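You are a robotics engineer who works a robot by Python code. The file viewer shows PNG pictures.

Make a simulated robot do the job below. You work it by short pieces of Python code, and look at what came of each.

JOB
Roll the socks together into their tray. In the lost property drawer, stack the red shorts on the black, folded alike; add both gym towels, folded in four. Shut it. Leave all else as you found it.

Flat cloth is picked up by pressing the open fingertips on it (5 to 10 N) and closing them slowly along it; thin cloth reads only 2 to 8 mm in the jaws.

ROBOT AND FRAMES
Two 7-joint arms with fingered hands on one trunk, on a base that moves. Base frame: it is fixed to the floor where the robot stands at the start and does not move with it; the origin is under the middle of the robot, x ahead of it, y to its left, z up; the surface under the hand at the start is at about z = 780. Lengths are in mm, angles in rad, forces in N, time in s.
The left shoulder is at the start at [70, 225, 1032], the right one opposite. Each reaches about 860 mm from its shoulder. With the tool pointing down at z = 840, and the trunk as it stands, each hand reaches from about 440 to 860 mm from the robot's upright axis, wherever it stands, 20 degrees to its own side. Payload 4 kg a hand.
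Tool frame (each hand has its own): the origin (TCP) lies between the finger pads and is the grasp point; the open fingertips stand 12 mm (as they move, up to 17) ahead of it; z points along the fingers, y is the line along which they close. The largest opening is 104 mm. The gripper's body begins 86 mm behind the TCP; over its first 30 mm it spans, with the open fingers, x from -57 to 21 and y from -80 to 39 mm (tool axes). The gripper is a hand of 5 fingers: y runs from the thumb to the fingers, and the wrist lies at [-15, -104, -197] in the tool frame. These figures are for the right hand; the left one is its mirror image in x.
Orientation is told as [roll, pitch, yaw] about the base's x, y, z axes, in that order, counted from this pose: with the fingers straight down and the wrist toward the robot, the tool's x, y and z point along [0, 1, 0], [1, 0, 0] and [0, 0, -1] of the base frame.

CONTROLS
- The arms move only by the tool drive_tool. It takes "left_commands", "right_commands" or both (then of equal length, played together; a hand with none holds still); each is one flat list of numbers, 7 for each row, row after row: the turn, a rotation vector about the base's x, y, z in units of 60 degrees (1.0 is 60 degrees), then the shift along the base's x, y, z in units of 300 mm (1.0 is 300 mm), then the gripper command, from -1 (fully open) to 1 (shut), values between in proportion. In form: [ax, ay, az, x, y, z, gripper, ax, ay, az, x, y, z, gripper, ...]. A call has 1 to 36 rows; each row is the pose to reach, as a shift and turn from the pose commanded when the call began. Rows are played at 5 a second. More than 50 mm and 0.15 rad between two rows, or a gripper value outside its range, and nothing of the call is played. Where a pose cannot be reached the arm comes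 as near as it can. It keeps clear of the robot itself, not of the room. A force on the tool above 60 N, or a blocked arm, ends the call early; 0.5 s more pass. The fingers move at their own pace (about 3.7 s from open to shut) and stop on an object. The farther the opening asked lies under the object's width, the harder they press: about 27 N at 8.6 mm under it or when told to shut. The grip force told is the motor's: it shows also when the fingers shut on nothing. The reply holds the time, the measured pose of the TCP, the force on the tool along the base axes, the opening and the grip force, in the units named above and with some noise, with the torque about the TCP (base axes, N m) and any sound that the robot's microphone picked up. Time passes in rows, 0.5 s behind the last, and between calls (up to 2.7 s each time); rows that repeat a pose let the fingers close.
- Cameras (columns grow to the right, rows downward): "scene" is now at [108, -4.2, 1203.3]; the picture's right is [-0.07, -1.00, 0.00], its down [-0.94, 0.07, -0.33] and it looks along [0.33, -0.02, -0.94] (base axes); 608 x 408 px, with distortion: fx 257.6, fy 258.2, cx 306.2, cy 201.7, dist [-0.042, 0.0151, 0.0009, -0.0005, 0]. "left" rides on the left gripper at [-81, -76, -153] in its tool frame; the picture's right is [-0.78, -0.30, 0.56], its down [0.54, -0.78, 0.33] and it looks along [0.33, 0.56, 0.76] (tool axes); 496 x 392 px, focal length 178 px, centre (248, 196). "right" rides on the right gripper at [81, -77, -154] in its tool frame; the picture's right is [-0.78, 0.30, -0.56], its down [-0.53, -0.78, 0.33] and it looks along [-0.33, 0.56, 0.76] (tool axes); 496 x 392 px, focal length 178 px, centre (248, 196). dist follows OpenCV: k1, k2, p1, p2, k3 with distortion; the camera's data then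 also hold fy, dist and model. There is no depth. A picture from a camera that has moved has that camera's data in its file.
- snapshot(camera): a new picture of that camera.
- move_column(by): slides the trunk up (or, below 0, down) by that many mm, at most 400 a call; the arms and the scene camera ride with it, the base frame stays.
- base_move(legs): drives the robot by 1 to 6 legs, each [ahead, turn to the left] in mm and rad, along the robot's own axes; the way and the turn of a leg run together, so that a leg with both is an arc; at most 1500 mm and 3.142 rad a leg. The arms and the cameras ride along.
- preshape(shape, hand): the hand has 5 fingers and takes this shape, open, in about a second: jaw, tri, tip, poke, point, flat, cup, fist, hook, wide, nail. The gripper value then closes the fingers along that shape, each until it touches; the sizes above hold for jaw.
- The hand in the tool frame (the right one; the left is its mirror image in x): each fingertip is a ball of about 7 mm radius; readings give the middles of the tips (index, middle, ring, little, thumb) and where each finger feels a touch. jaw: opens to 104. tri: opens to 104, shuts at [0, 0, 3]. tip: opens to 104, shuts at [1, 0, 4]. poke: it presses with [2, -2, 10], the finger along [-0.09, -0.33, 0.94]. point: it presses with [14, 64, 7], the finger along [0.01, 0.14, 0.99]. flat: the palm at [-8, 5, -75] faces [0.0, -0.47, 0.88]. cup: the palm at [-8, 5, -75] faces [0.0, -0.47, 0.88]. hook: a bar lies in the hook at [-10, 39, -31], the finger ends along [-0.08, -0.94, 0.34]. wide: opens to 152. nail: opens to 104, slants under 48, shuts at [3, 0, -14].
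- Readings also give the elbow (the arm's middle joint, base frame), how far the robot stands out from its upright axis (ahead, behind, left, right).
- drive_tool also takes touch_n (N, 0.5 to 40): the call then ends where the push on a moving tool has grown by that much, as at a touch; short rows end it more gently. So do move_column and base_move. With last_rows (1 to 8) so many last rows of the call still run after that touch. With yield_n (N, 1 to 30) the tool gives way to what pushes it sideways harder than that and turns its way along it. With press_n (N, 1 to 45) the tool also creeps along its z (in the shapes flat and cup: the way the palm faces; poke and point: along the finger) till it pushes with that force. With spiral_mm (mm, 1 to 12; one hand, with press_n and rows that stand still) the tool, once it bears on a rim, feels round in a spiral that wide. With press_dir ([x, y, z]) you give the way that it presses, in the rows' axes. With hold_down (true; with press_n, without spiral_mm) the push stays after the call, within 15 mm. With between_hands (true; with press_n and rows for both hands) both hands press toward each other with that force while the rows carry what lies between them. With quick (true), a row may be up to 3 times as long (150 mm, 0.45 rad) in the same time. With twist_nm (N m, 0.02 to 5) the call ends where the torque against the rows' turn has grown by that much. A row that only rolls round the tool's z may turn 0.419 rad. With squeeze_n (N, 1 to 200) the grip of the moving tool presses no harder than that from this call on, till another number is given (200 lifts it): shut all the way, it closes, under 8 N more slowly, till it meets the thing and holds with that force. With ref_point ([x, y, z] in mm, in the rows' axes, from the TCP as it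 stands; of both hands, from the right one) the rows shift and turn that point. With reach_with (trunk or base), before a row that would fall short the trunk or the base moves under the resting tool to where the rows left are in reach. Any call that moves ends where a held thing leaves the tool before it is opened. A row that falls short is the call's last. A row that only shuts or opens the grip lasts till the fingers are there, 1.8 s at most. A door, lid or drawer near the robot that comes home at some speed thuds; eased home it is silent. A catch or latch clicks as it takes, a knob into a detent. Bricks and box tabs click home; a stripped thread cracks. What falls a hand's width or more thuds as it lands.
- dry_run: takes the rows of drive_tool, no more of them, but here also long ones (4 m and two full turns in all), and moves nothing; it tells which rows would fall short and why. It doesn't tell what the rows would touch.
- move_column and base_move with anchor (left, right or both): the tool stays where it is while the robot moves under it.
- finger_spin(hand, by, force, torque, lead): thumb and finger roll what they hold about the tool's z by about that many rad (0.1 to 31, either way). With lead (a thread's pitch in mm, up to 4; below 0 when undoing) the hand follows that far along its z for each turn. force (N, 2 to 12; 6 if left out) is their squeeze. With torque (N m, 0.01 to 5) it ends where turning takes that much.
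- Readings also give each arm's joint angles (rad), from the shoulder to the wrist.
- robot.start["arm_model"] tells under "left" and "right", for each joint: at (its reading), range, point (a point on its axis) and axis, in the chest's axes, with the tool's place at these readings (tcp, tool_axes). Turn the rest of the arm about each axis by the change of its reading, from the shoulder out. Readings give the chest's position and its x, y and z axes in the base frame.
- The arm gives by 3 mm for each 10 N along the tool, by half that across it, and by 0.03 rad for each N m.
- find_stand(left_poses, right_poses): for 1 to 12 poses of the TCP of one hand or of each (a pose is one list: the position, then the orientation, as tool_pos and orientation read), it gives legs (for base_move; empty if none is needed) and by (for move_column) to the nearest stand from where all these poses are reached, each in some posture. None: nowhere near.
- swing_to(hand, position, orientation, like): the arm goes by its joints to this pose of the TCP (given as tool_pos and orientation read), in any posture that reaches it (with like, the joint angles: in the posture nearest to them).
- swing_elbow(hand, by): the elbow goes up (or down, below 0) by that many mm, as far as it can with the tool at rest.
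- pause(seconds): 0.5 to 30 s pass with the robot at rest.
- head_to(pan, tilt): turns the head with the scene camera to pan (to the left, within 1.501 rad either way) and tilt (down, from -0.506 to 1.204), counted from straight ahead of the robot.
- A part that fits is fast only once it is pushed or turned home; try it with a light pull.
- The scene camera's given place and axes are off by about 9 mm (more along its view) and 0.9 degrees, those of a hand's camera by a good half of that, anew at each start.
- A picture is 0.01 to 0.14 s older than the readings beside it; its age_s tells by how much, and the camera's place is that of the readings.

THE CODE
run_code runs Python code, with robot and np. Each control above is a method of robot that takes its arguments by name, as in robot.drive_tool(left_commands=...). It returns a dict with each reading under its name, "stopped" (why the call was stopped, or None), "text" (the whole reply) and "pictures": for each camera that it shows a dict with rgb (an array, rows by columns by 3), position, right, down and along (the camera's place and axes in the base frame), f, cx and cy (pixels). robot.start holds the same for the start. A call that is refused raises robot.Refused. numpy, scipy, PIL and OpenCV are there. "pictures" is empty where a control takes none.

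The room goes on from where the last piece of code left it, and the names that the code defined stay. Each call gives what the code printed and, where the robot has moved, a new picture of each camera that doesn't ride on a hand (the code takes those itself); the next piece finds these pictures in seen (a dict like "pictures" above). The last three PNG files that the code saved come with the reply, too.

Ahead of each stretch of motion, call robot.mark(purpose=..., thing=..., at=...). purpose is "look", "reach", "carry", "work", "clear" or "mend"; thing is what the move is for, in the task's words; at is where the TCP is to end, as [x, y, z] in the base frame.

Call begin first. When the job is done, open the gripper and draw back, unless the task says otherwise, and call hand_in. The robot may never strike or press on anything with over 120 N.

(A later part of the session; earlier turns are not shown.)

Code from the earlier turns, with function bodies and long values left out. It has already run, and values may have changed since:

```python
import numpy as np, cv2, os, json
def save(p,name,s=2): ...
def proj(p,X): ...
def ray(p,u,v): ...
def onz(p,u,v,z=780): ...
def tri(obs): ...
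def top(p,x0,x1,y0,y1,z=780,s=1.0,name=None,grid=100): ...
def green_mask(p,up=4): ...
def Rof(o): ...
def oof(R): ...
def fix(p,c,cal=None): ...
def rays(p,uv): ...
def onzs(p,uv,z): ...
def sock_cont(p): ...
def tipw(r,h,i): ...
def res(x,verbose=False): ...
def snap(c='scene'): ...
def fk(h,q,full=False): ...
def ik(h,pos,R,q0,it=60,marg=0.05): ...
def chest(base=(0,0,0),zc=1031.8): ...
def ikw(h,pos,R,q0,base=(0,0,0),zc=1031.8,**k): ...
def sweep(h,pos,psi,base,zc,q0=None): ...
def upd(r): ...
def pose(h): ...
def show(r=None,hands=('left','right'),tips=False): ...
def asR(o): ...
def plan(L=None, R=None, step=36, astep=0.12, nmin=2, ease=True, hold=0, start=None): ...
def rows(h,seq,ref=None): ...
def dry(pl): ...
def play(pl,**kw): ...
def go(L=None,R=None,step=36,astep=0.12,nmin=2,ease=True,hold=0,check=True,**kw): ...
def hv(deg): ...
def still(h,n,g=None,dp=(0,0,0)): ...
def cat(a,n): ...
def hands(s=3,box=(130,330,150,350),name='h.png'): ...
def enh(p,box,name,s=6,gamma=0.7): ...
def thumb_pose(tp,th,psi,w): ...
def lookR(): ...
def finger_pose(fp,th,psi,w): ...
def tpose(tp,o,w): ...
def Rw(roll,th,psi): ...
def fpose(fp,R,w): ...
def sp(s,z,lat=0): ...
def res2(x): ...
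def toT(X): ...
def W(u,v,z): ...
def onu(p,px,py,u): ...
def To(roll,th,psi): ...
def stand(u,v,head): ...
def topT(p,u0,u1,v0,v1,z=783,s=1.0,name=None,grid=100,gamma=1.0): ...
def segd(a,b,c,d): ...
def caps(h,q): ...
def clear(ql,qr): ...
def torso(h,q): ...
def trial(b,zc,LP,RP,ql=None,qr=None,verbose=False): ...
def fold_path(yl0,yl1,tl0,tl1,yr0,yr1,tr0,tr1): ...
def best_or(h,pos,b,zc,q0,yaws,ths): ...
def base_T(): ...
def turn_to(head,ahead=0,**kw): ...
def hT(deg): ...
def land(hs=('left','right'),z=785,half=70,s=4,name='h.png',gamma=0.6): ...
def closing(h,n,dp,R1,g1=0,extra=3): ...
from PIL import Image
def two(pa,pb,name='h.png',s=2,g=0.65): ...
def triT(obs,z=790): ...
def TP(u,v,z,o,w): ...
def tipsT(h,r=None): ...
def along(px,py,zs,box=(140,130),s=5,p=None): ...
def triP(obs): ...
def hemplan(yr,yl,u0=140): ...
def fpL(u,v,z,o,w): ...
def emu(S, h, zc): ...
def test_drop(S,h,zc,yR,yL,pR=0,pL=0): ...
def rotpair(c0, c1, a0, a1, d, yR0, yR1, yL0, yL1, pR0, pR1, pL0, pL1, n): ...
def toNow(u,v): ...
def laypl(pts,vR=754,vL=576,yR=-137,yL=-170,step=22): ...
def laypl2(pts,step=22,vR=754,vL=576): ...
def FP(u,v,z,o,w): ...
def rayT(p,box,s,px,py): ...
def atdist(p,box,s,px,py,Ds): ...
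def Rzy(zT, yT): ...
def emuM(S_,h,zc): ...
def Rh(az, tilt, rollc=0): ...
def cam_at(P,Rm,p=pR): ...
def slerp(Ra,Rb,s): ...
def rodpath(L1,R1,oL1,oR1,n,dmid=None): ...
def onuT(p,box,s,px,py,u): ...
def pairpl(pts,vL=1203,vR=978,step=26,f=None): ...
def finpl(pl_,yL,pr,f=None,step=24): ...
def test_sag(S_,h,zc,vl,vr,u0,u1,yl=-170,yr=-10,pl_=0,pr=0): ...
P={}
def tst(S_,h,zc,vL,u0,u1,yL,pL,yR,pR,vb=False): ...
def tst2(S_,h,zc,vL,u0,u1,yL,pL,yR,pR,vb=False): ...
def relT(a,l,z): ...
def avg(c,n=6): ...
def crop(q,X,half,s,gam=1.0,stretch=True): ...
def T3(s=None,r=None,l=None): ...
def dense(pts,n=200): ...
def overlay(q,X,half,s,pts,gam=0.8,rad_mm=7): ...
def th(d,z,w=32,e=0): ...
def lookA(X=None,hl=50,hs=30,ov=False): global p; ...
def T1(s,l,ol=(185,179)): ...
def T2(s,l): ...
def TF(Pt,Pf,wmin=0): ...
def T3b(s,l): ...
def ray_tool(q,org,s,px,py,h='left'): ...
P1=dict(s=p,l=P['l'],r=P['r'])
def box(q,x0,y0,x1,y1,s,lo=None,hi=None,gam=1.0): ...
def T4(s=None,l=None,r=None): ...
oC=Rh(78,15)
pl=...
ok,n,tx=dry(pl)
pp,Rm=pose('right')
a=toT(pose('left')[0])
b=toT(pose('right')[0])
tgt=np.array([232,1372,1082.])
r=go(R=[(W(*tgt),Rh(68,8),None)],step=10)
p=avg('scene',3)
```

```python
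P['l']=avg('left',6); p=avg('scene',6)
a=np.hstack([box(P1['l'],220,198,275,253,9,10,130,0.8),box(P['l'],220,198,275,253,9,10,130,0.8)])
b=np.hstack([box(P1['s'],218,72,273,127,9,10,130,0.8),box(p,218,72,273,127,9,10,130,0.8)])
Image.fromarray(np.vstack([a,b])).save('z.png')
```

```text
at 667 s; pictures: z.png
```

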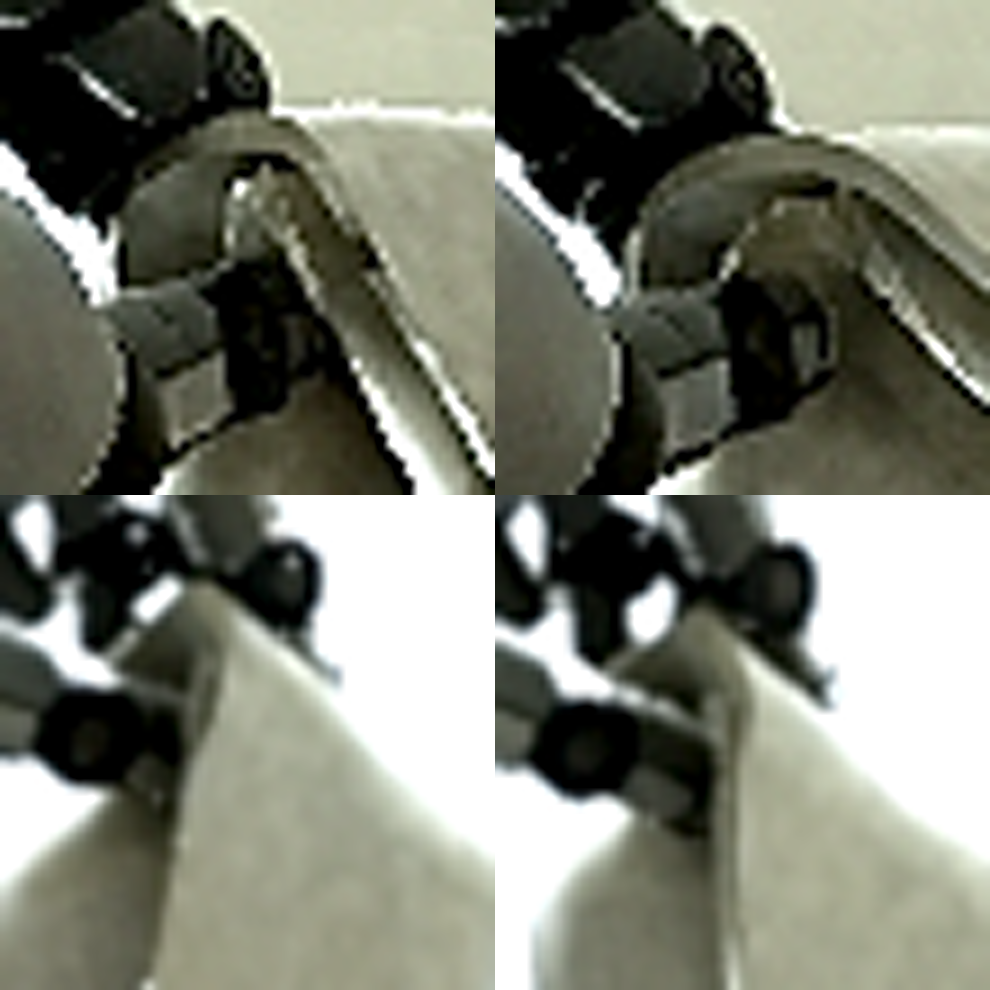

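```python
r=go(R=[(W(222,1358,1069),None,None)],step=5); show(r); print(r['left_fingertips'])
Pp=dict(l=P['l'],s=p); P['l']=avg('left',4); p=avg('scene',4)
a=np.hstack([box(P['l'],220,198,275,253,9,10,130,0.8),box(p,218,72,273,127,9,10,130,0.8)])
Image.fromarray(a).save('z2.png')
Image.fromarray(np.hstack([box(p,190,70,390,290,4,20,170),box(P['l'],200,172,420,392,4,10,170)])).save('z.png')
```

```text
t 668.4 stopped: None | base [-190.2, 716.4, 0.276] chest z 1158.6
  left [295.5, 952.7, 1288.5] [ -0.2 -40.  -28.2] F [-1.2, -2.2, -2.7] w 1.4 gf 6.7 elb [-57.0, 1255.0, 1203.0]
  right [253.6, 825.3, 1068.6] [82.2  0.2 -5.4] F [-0.1, 3.6, 5.7] w 7.8 gf 20.0 elb [176.0, 340.0, 1007.0]
  * right joints allow a turn about the tool's z of [0.0, -1.047]
[[-6.1, 10.4, 4.6], [11.0, 8.4, 2.2], [28.2, 3.1, 0.4], [42.8, 4.9, -12.6], [0.3, -9.1, 3.1]]
at 669 s; pictures: scene, z2.png, z.png
```

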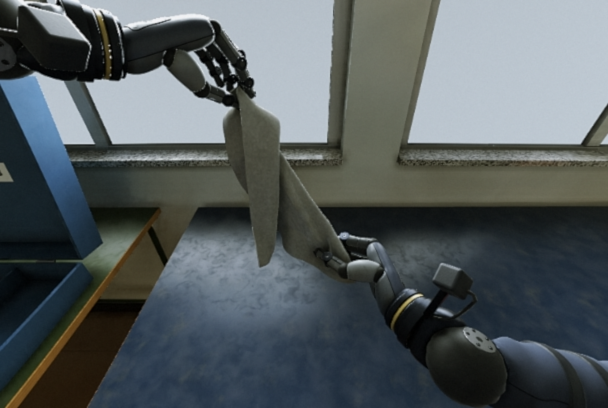

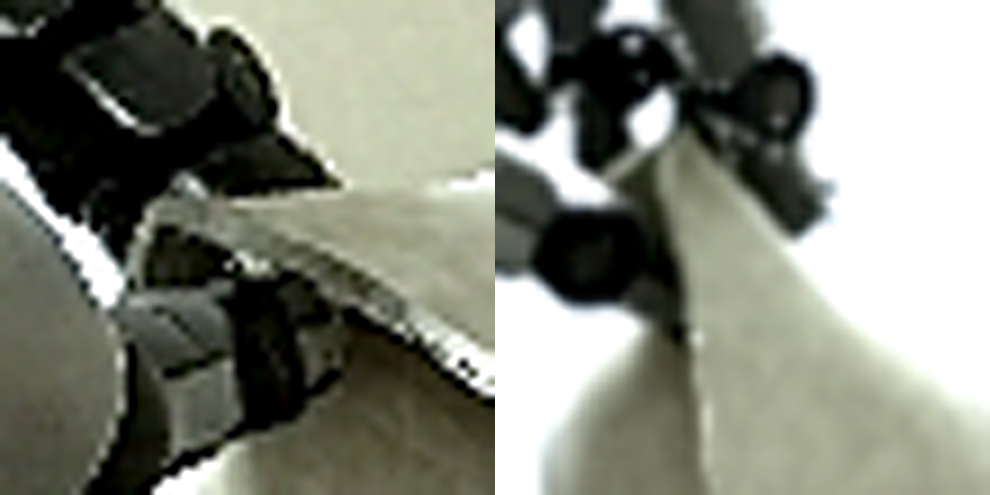

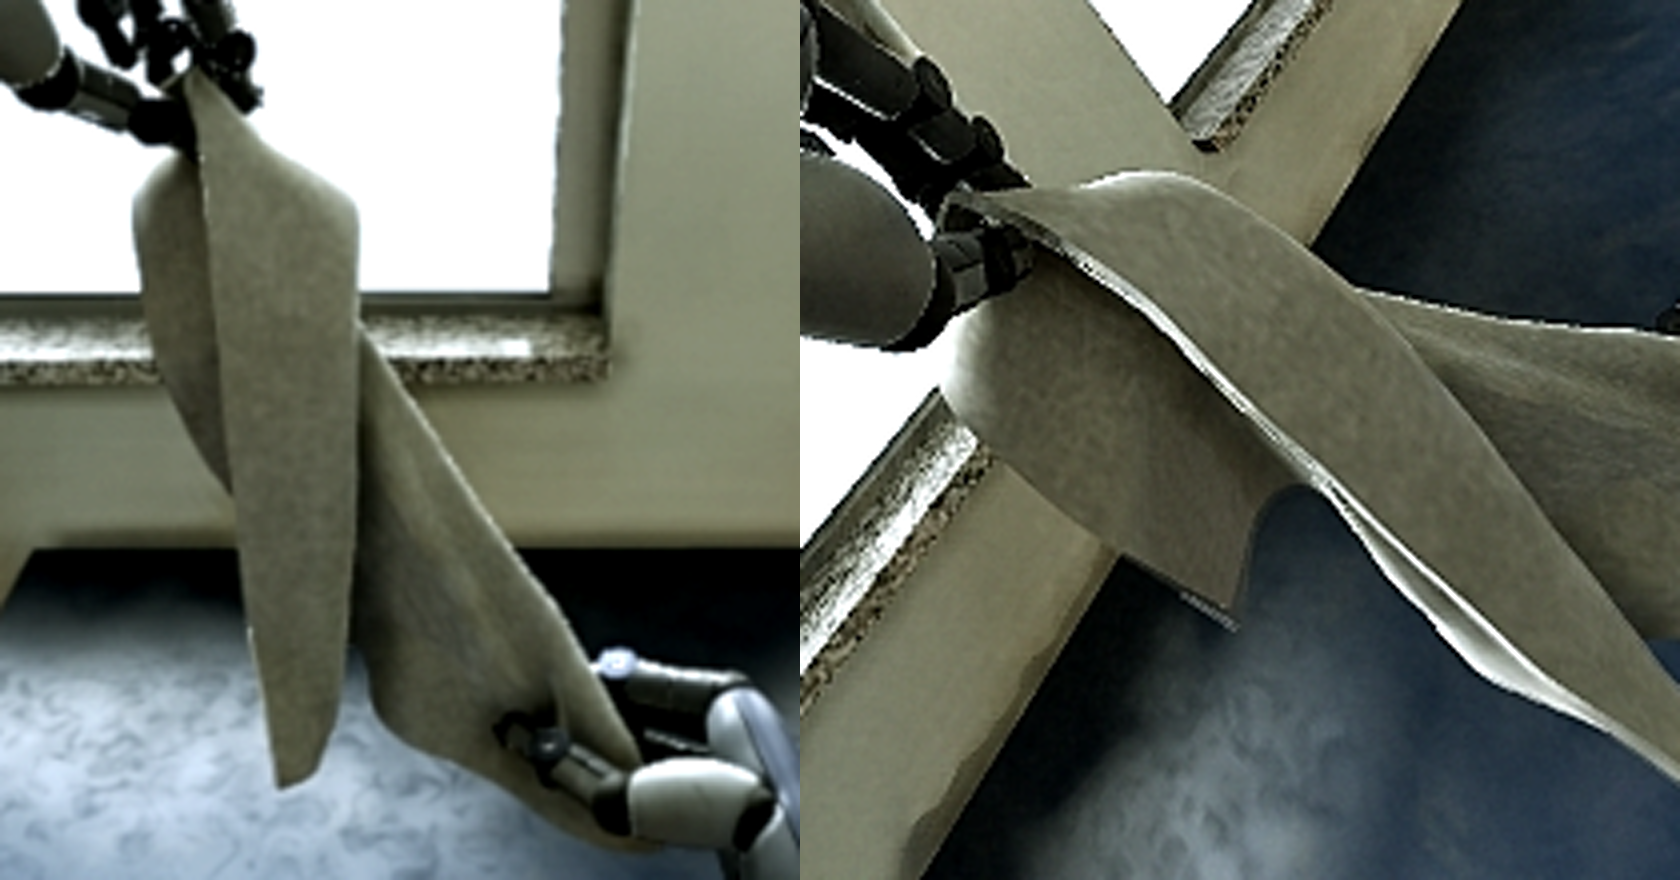

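```python
r=go(R=[(W(212,1347,1064),None,None)],step=4); show(r); print(r['left_fingertips'])
Pp=dict(l=P['l'],s=p); P['l']=avg('left',4); p=avg('scene',4)
a=np.hstack([box(P['l'],220,198,275,253,9,10,130,0.8),box(p,218,72,273,127,9,10,130,0.8)])
Image.fromarray(a).save('z2.png')
Image.fromarray(np.hstack([box(p,190,70,390,290,4,20,170),box(P['l'],200,172,420,392,4,10,170)])).save('z.png')
```

```text
Traceback (most recent call last):
  File "code237", line 1, in <module>
    r=go(R=[(W(212,1347,1064),None,None)],step=4); show(r); print(r['left_fingertips'])
  File "code9", line 71, in go
    if not ok: raise RuntimeError(str(tx))
               ^^^^^^^^^^^^^^^^^^^^^^^^^^^
RuntimeError: ['right hand would fall short: row 1, 2, 3, 4, 5, 6 (row 1: joint 4 at its end (1 is at the shoulder); short by 4.0 mm and 0.0 rad; the last pose is in reach with the trunk moved by 50.0 mm; with reach_with the robot looks for a place from which the rows are in reach)']
at 669 s; pictures: scene
```

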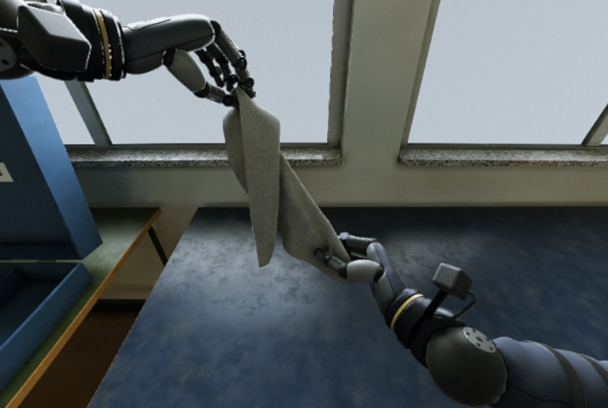

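```python
a=toT(pose('left')[0]); tgt=np.array([228,1340,1060.]); print(np.linalg.norm(a-toT(pose('right')[0])),np.linalg.norm(a-tgt))
r=go(R=[(W(*tgt),Rh(74,8),None)],step=4); show(r); print(r['left_fingertips'])
Pp=dict(l=P['l'],s=p); P['l']=avg('left',4); p=avg('scene',4)
a=np.hstack([box(P['l'],220,198,275,253,9,10,130,0.8),box(p,218,72,273,127,9,10,130,0.8)])
Image.fromarray(a).save('z2.png')
Image.fromarray(np.hstack([box(p,190,70,390,290,4,20,170),box(P['l'],200,172,420,392,4,10,170)])).save('z.png')
```

```text
257.57014578557056 272.26337297966614
t 671.0 stopped: None | base [-190.2, 716.4, 0.276] chest z 1158.0
  left [295.3, 953.2, 1289.7] [ -0.2 -40.1 -28.2] F [-0.8, -1.1, 1.1] w 1.2 gf 6.5 elb [-57.0, 1255.0, 1203.0]
  right [261.2, 806.6, 1060.1] [82.2  0.1  0.4] F [0.1, 0.3, 2.6] w 5.2 gf 19.9 elb [152.0, 302.0, 1022.0]
  * right joints allow a turn about the tool's z of [1.396, -6.283]
[[-5.5, 9.1, 4.5], [11.5, 6.4, 3.0], [28.2, 3.1, 0.4], [42.8, 4.9, -12.6], [-0.6, -7.0, 3.2]]
at 673 s; pictures: scene, z2.png, z.png
```

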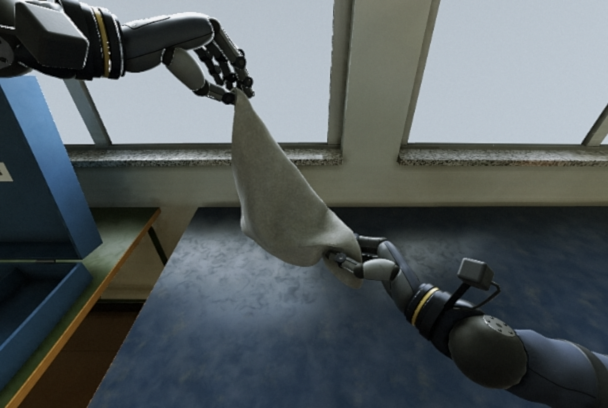

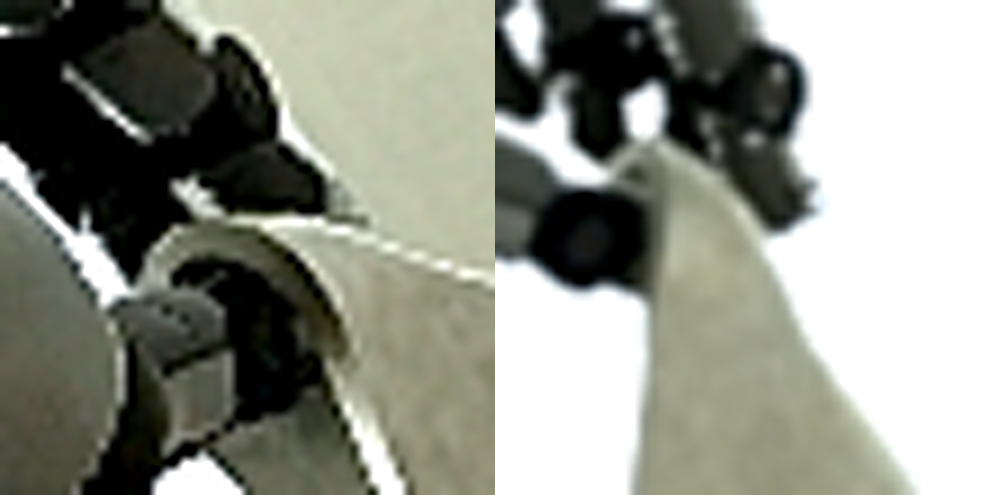

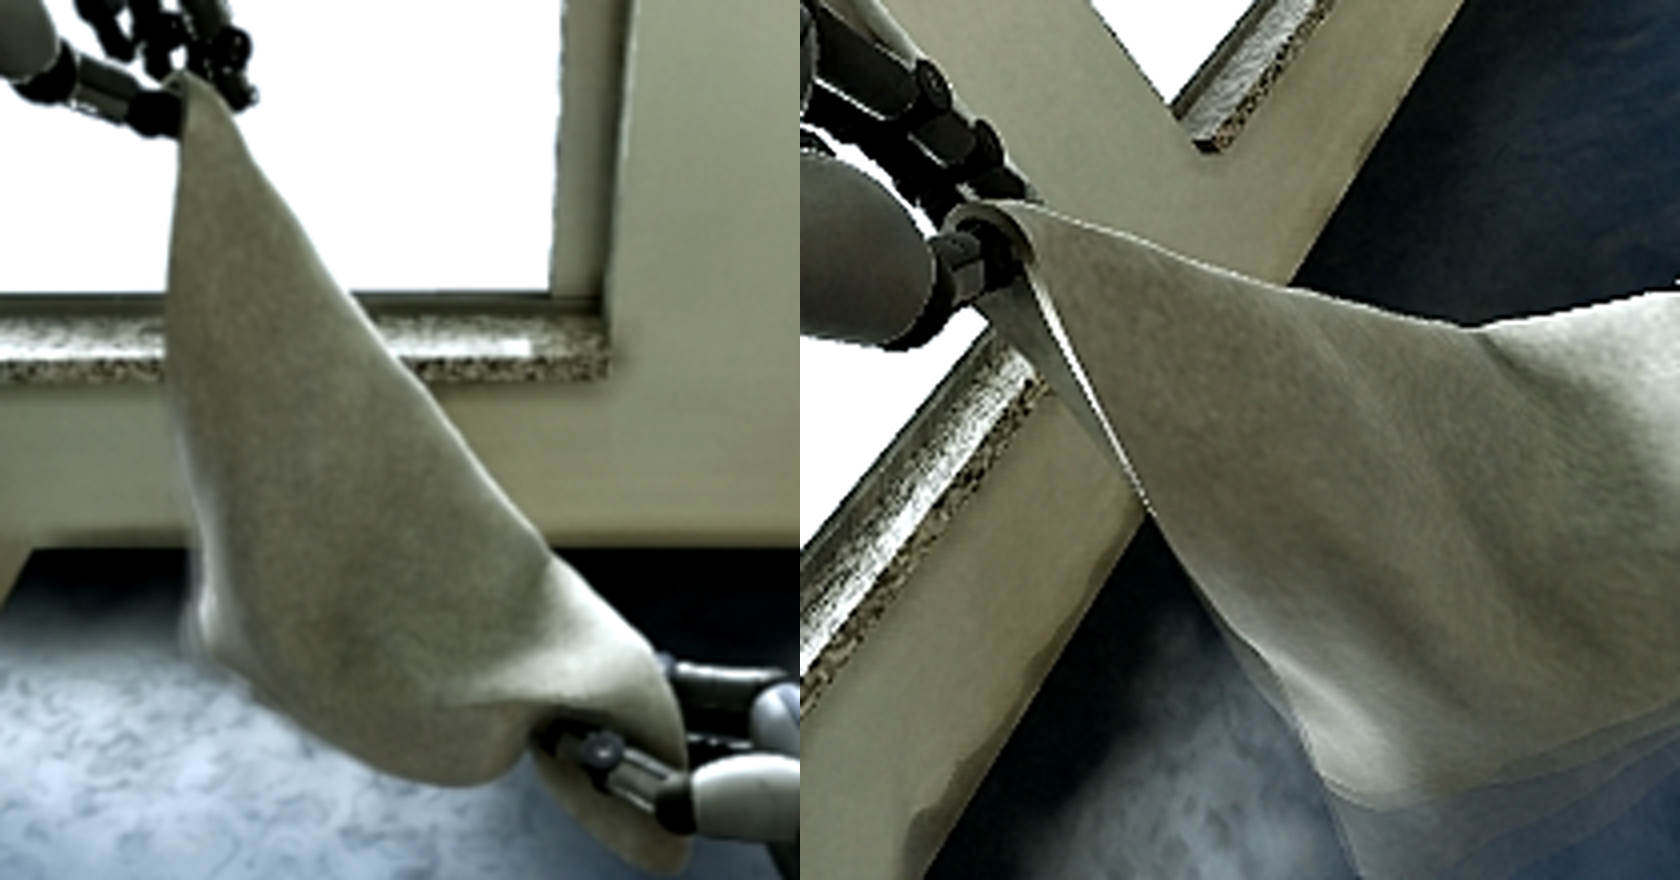

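```python
r=play({'left':still('left',3)},squeeze_n=18); show(r,('left',)); print(r['left_fingertips'])
robot.mark(purpose='reach',thing='white gym towel',at=[float(x) for x in W(250,1400,1060)])
pl=plan(R=[(W(236,1352,1062),Rh(76,8),45),(W(236,1325,1062),Rh(78,10),70)],step=14)
ok,n,tx=dry(pl); print(ok,n,tx if not ok else '')
if ok: r=play(pl); show(r)
```

```text
t 674.3 stopped: None | base [-190.2, 716.4, 0.276] chest z 1158.0
  left [295.3, 953.1, 1289.6] [ -0.2 -40.1 -28.2] F [-1.0, -1.0, 1.1] w 0.9 gf 18.1 elb [-57.0, 1255.0, 1203.0]
  * left_mean force [-0.9, -1.03, 1.18]
  * right_mean force [0.16, 0.25, 2.65]
  * left joints allow a turn about the tool's z of [3.142, -2.618]
[[-6.8, 8.0, 4.2], [10.9, 6.1, 2.7], [28.2, 3.1, 0.4], [42.8, 4.9, -12.6], [-0.3, -5.9, 2.4]]
True 11 
t 677.2 stopped: None | base [-190.2, 716.4, 0.276] chest z 1158.0
  left [295.4, 953.0, 1289.6] [ -0.2 -40.1 -28.2] F [-1.0, -1.0, 1.3] w 0.6 gf 17.9 elb [-57.0, 1255.0, 1203.0]
  right [275.3, 795.6, 1061.8] [80.  -0.3  4.7] F [0.7, 2.9, 0.9] w 69.9 gf 0.0 elb [149.0, 284.0, 1050.0]
  * right joints allow a turn about the tool's z of [2.793, -6.283]
at 677 s; pictures: scene
```

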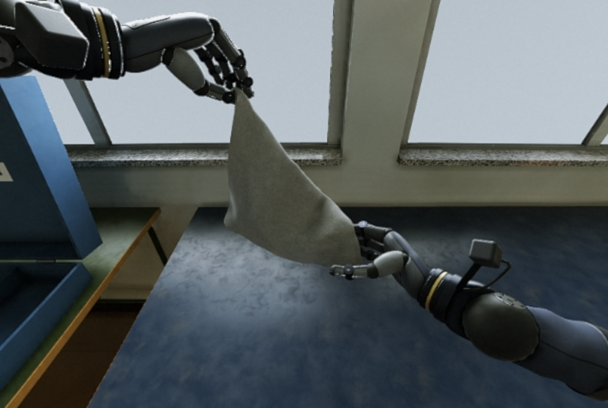

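```python
p=avg('scene',4); P['l']=avg('left',4); P['r']=avg('right',4); P1=dict(s=p,l=P['l'],r=P['r'])
Image.fromarray(np.hstack([box(p,180,70,380,330,3.6,20,170),box(P['l'],200,132,420,392,3.6,10,170)])).save('z.png')
Image.fromarray(box(P['r'],0,0,496,392,2.4,10,170)).save('z2.png')
```

```text
at 679 s; pictures: z.png, z2.png
```

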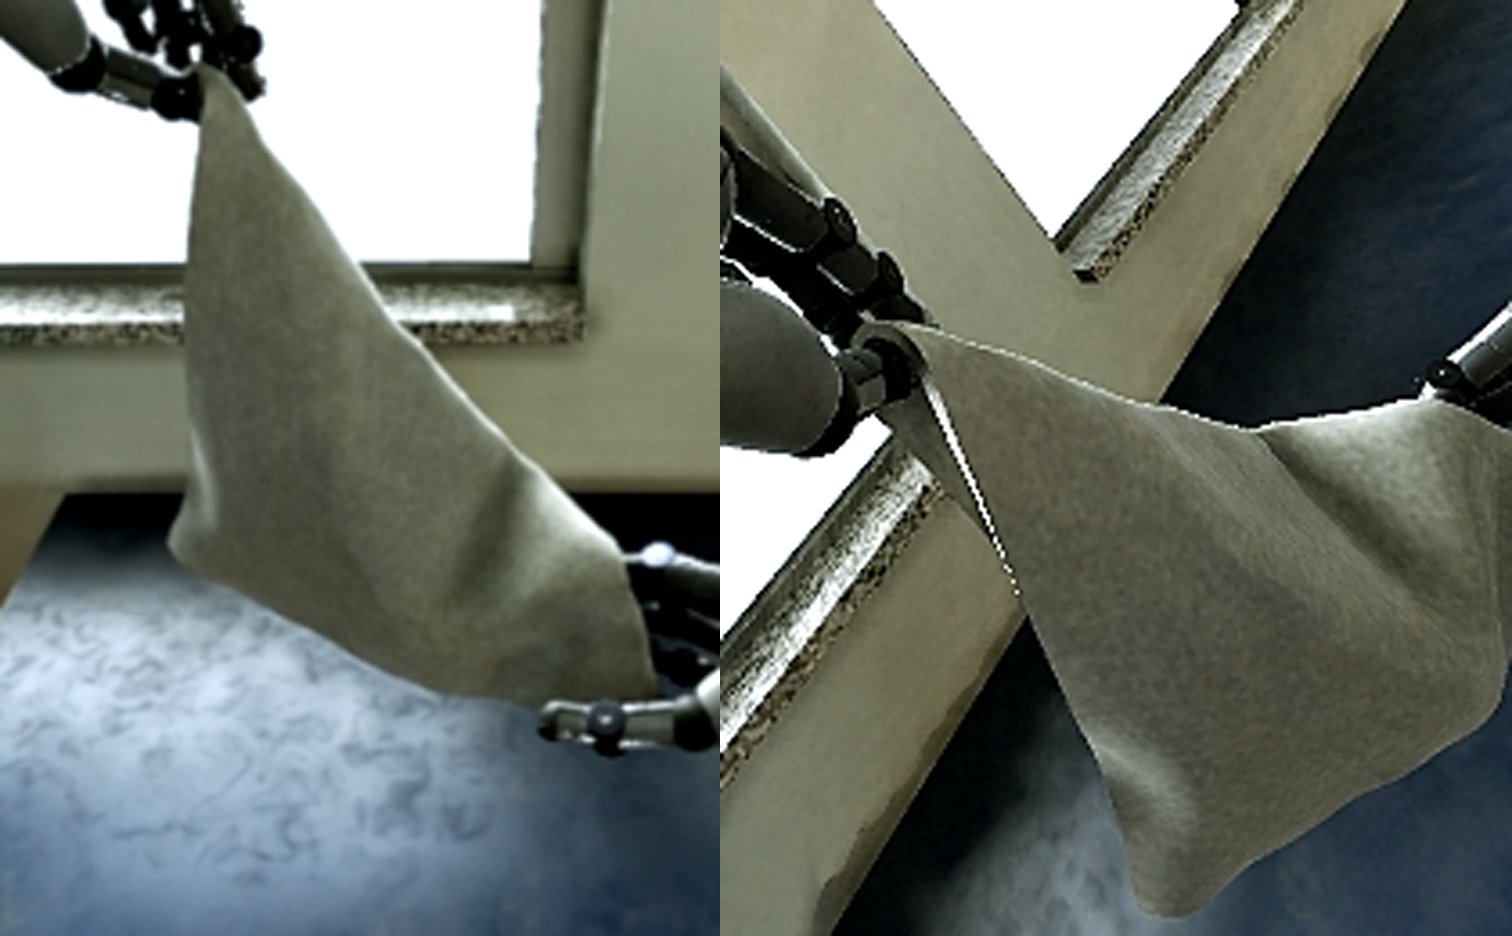

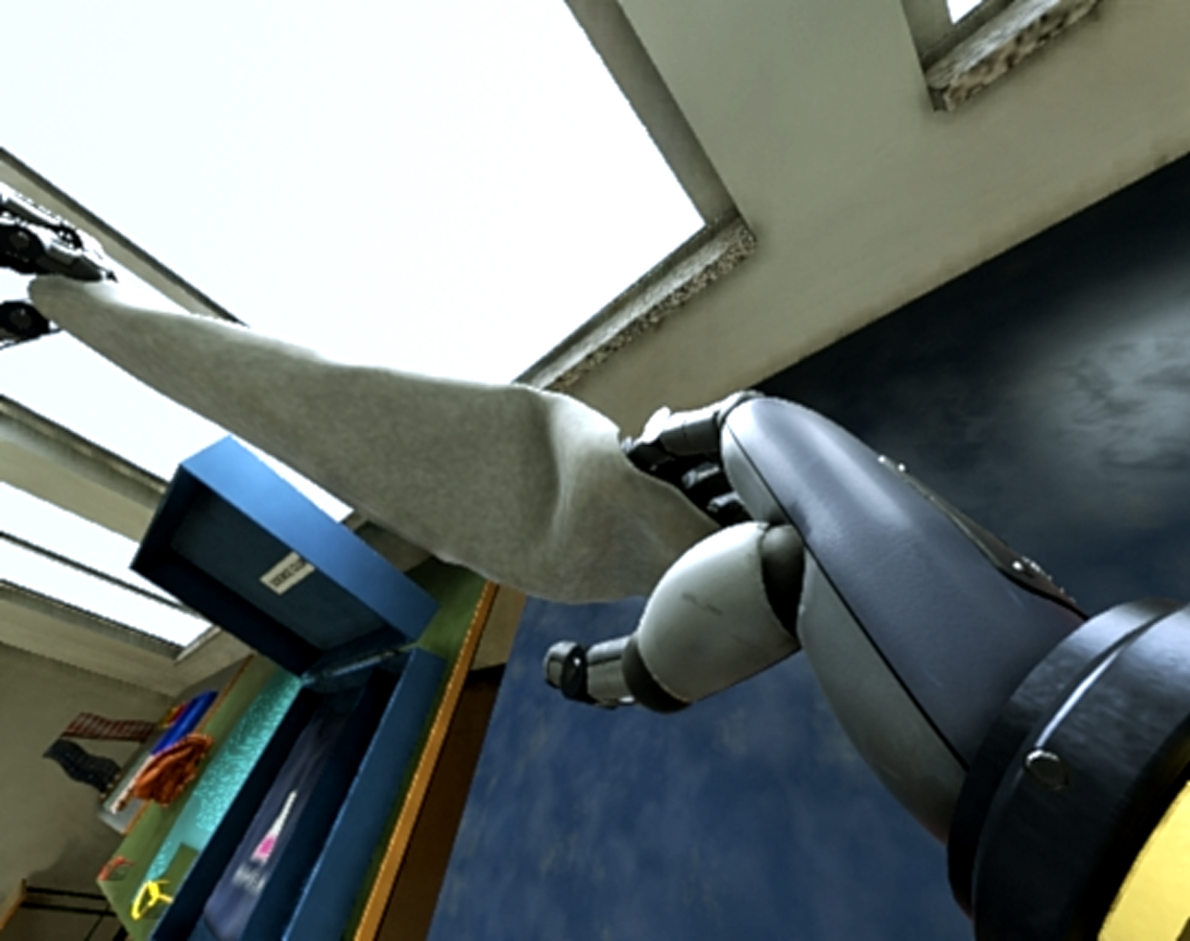

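```python
pl=plan(R=[(W(258,1322,1045),Rh(72,28),98),(W(265,1290,1030),Rh(70,35),98)],step=14)
ok,n,tx=dry(pl); print(ok,n,tx if not ok else '')
if ok: r=play(pl); show(r)
```

```text
True 8 
t 680.8 stopped: None | base [-190.2, 716.4, 0.276] chest z 1157.9
  left [295.3, 953.0, 1289.6] [ -0.2 -40.1 -28.2] F [-0.8, -1.0, 1.5] w 0.6 gf 18.4 elb [-57.0, 1255.0, 1203.0]
  right [312.7, 771.2, 1030.5] [54.7  0.3 -3.4] F [-1.5, 1.0, 1.8] w 98.3 gf 0.0 elb [183.0, 300.0, 1097.0]
  * right joints allow a turn about the tool's z of [1.396, -6.283]
at 681 s; pictures: scene
```

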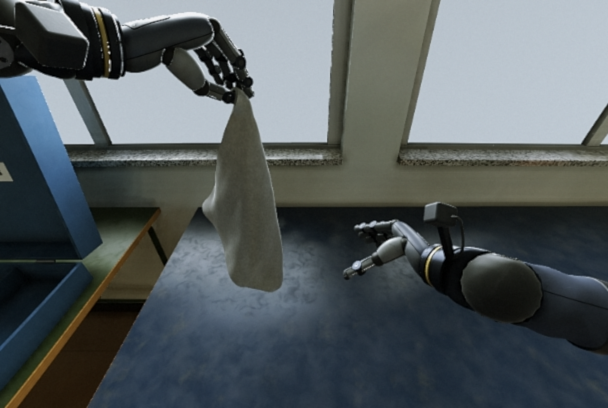

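```python
p=avg('scene',4); P['l']=avg('left',4); P['r']=avg('right',4); P1=dict(s=p,l=P['l'],r=P['r'])
Image.fromarray(np.hstack([box(p,180,70,380,330,3.6,20,170),box(P['l'],200,132,420,392,3.6,10,170)])).save('z.png')
Image.fromarray(box(P['r'],0,0,496,392,2.4,10,170)).save('z2.png')
```

```text
at 685 s; pictures: z.png, z2.png
```

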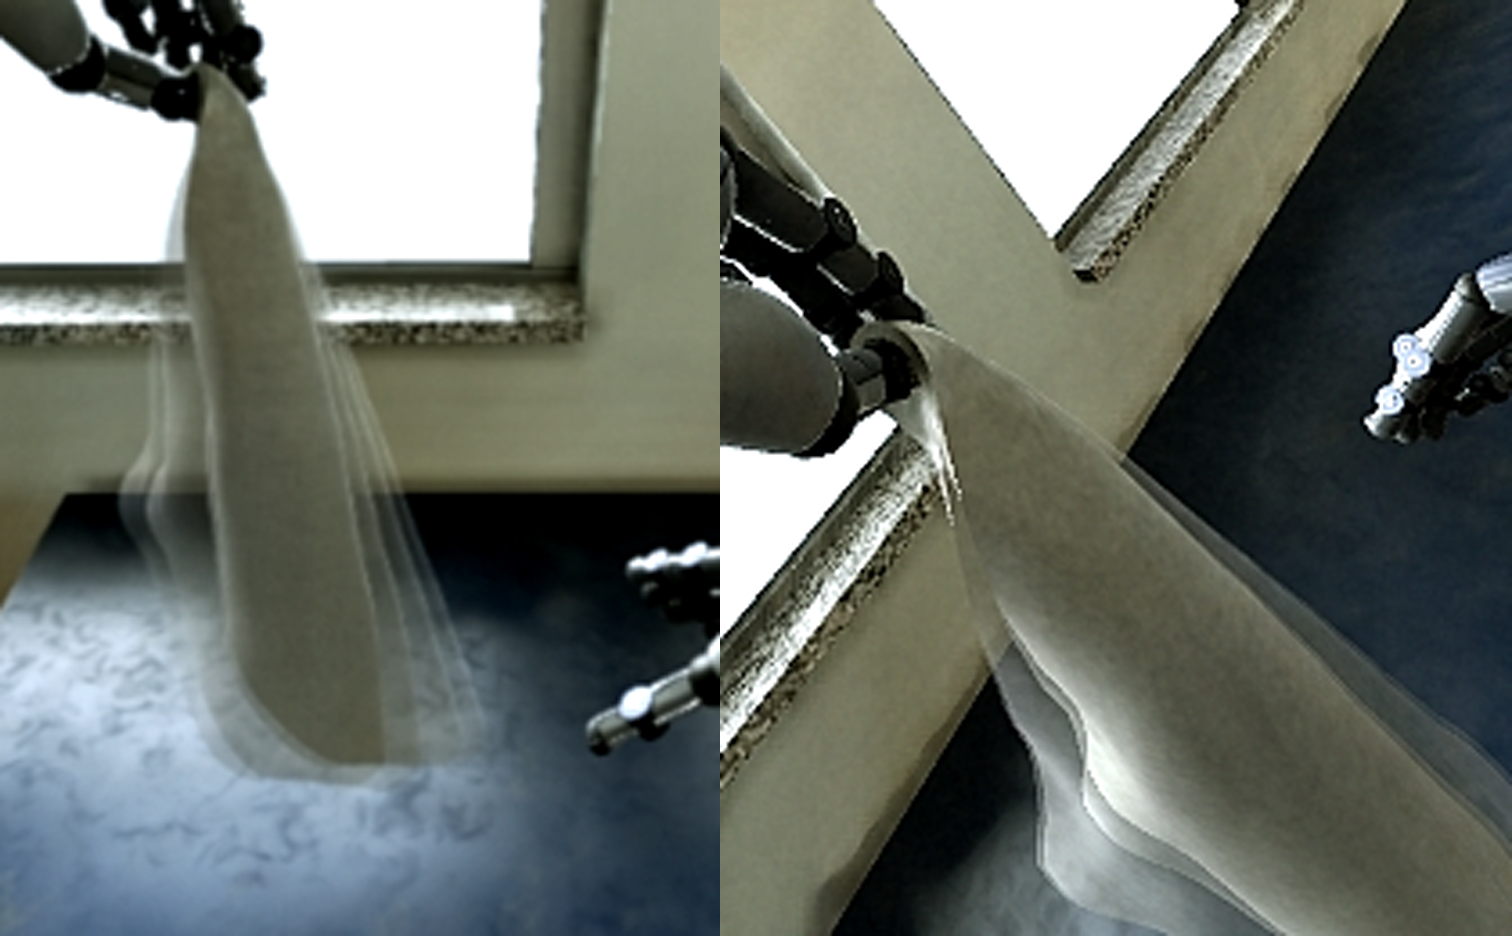

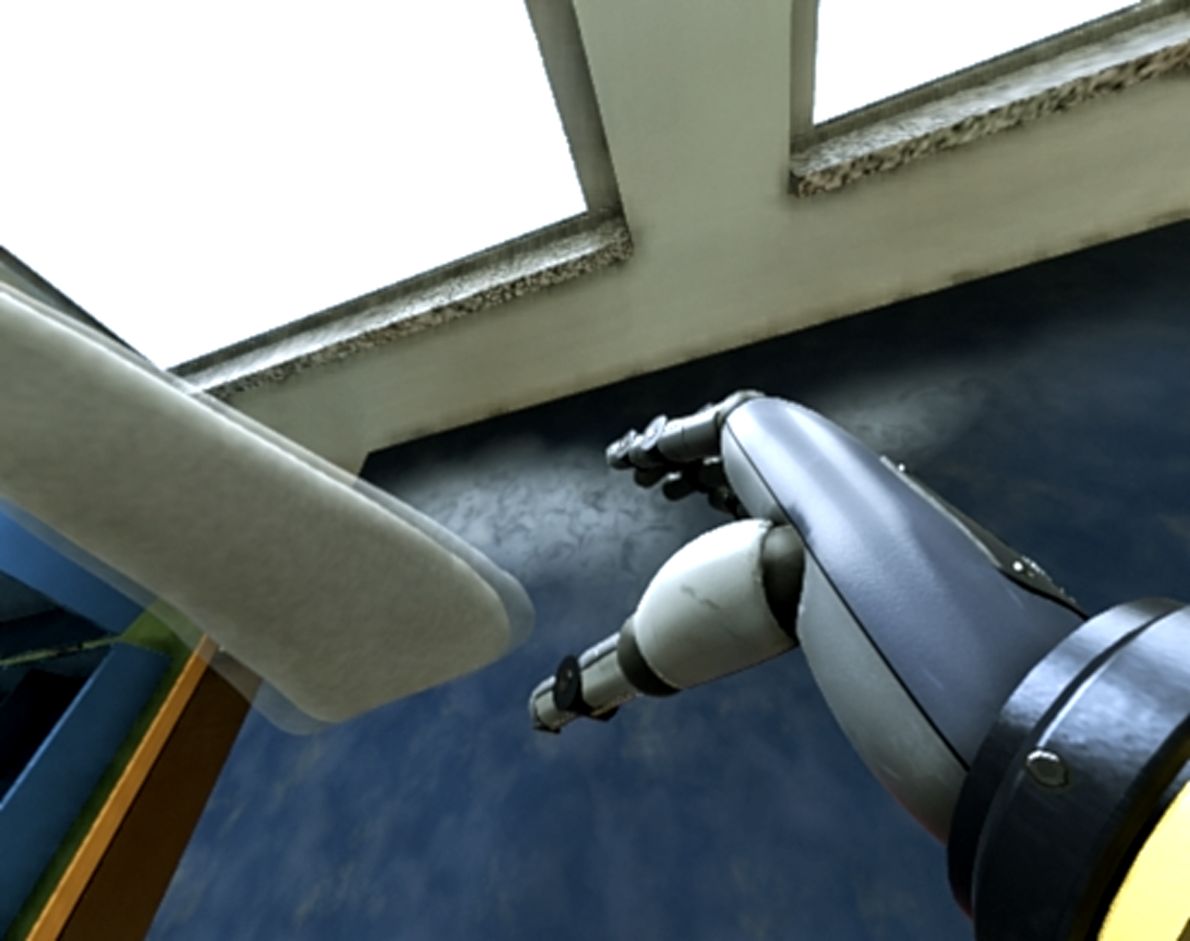

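```python
for o in ((0,-15,40),(0,-25,35),(0,-15,25)):
    pl=plan(L=[(W(345,1480,1250),To(*o),None)],step=20,astep=0.085); ok,n,tx=dry(pl); print(o,ok,n,tx if not ok else '')
    if ok: break
if ok:
    r=play(pl); show(r); print(toT(np.array(r['left_elbow'])))
    r=upd(robot.pause(seconds=3))
```

```text
(0, -15, 40) True 20 
t 692.3 stopped: None | base [-190.2, 716.4, 0.276] chest z 1158.6
  left [335.5, 975.6, 1250.3] [  0.1 -14.8  56.6] F [0.3, 0.3, 2.2] w 0.6 gf 18.0 elb [34.0, 1086.0, 1371.0]
  right [312.8, 771.2, 1030.6] [54.8  0.3 -3.4] F [-0.7, 0.2, 1.0] w 98.3 gf 0.2 elb [183.0, 300.0, 1097.0]
  * left joints allow a turn about the tool's z of [2.967, -1.047]
[  87.8506695  1671.69148932 1371.        ]
at 696 s; pictures: scene
```

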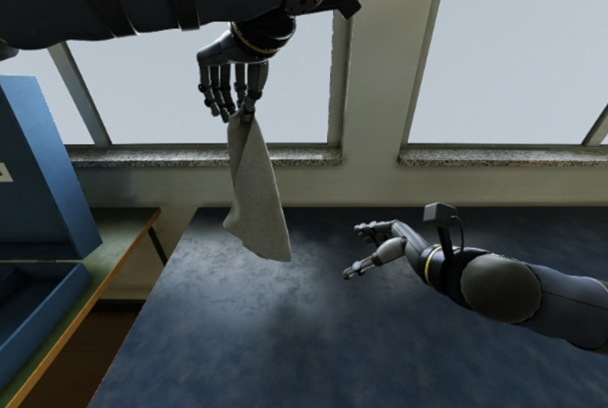

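```python
p=avg('scene',3); P['l']=avg('left',3); P['r']=avg('right',3); P1=dict(s=p,l=P['l'],r=P['r'])
Image.fromarray(np.hstack([box(p,150,60,380,320,3.6,20,170),box(P['l'],180,132,420,392,3.6,10,170)])).save('z.png')
Image.fromarray(box(P['r'],0,0,496,392,2.4,10,170)).save('z2.png')
```

```text
at 696 s; pictures: z.png, z2.png
```

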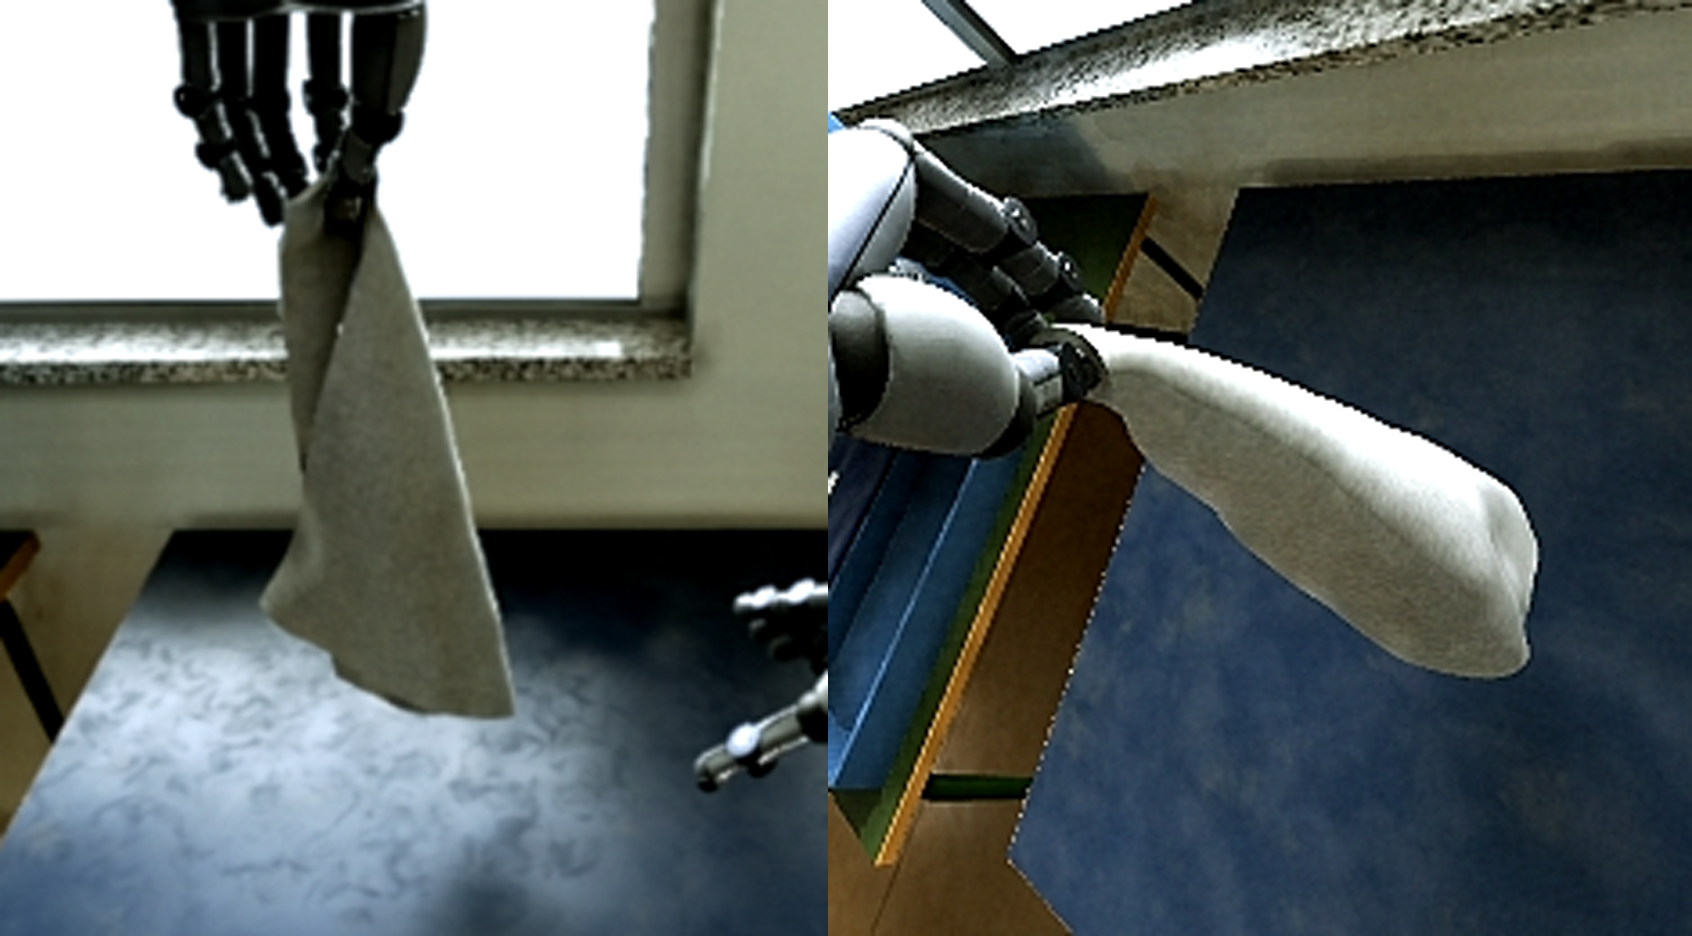

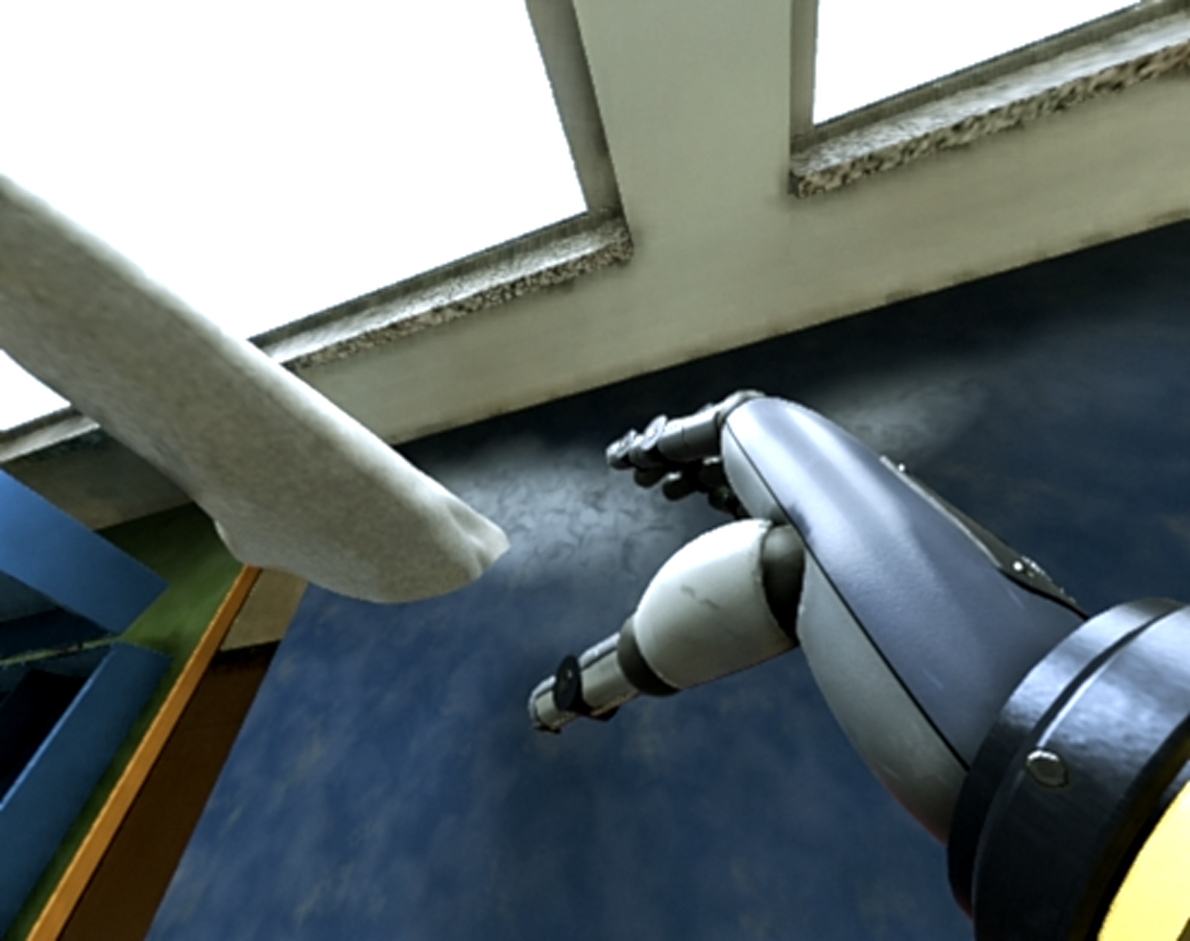

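```python
def T5(s=None,l=None,r=None):
    obs=[]
    if s: obs.append((P1['s'],(150,60),3.6,s))
    if l: obs.append((P1['l'],(180,132),3.6,(l[0]-1,l[1]+11)))
    if r: obs.append((P1['r'],(0,0),2.4,r))
    return triP(obs)
print('tip',T5(s=(262,605),r=(217,525)), T5(s=(262,605),l=(395,520)), T5(r=(217,525),l=(395,520)))
print('bottom right',T5(s=(513,715),r=(508,545)),T5(s=(513,715),l=(700,660)),T5(s=(513,715),l=(708,550)))
lower=dense([(217,525),(240,562),(290,575),(340,595),(400,602),(460,590),(508,548)],200)
for s in [(270,615),(300,638),(330,655),(335,672),(370,695),(420,713),(470,716)]:
    best=min(((T5(s=s,r=tuple(l)),l) for l in lower),key=lambda x:x[0][1][0]); print('low',s,best[1].round(),best[0])
Image.fromarray(np.hstack([box(p,210,170,300,270,9,20,150),box(P['r'],60,170,160,270,9,10,150)])).save('z.png')
```

```text
tip (array([ 336.7, 1550.1, 1034.7]), [8.1, 8.1]) (array([ 322.1, 1542.5, 1034.2]), [4.4, 4.4]) (array([ 323.4, 1522.5, 1055.8]), [3.2, 3.2])
bottom right (array([ 378.6, 1415.2,  892.5]), [4.4, 4.4]) (array([ 317.3, 1408.2,  953.1]), [1.7, 1.7]) (array([ 376.3, 1416.8,  889.6]), [2.7, 2.7])
low (270, 615) [232. 556.] (array([ 326.7, 1545.1, 1025.1]), [0.1, 0.1])
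low (300, 638) [261. 569.] (array([ 319.2, 1528.1, 1014.5]), [0.1, 0.1])
low (330, 655) [291. 575.] (array([ 316. , 1512. , 1004.7]), [0.1, 0.1])
low (335, 672) [309. 583.] (array([ 317.1, 1511.4,  990.2]), [0.1, 0.1])
low (370, 695) [342. 595.] (array([ 309.9, 1491.4,  978.5]), [0.1, 0.1])
low (420, 713) [384. 601.] (array([ 304.5, 1462.7,  969.5]), [0.0, 0.0])
low (470, 716) [414. 601.] (array([ 297.3, 1432.9,  974.8]), [0.1, 0.1])
at 696 s; pictures: z.png
```

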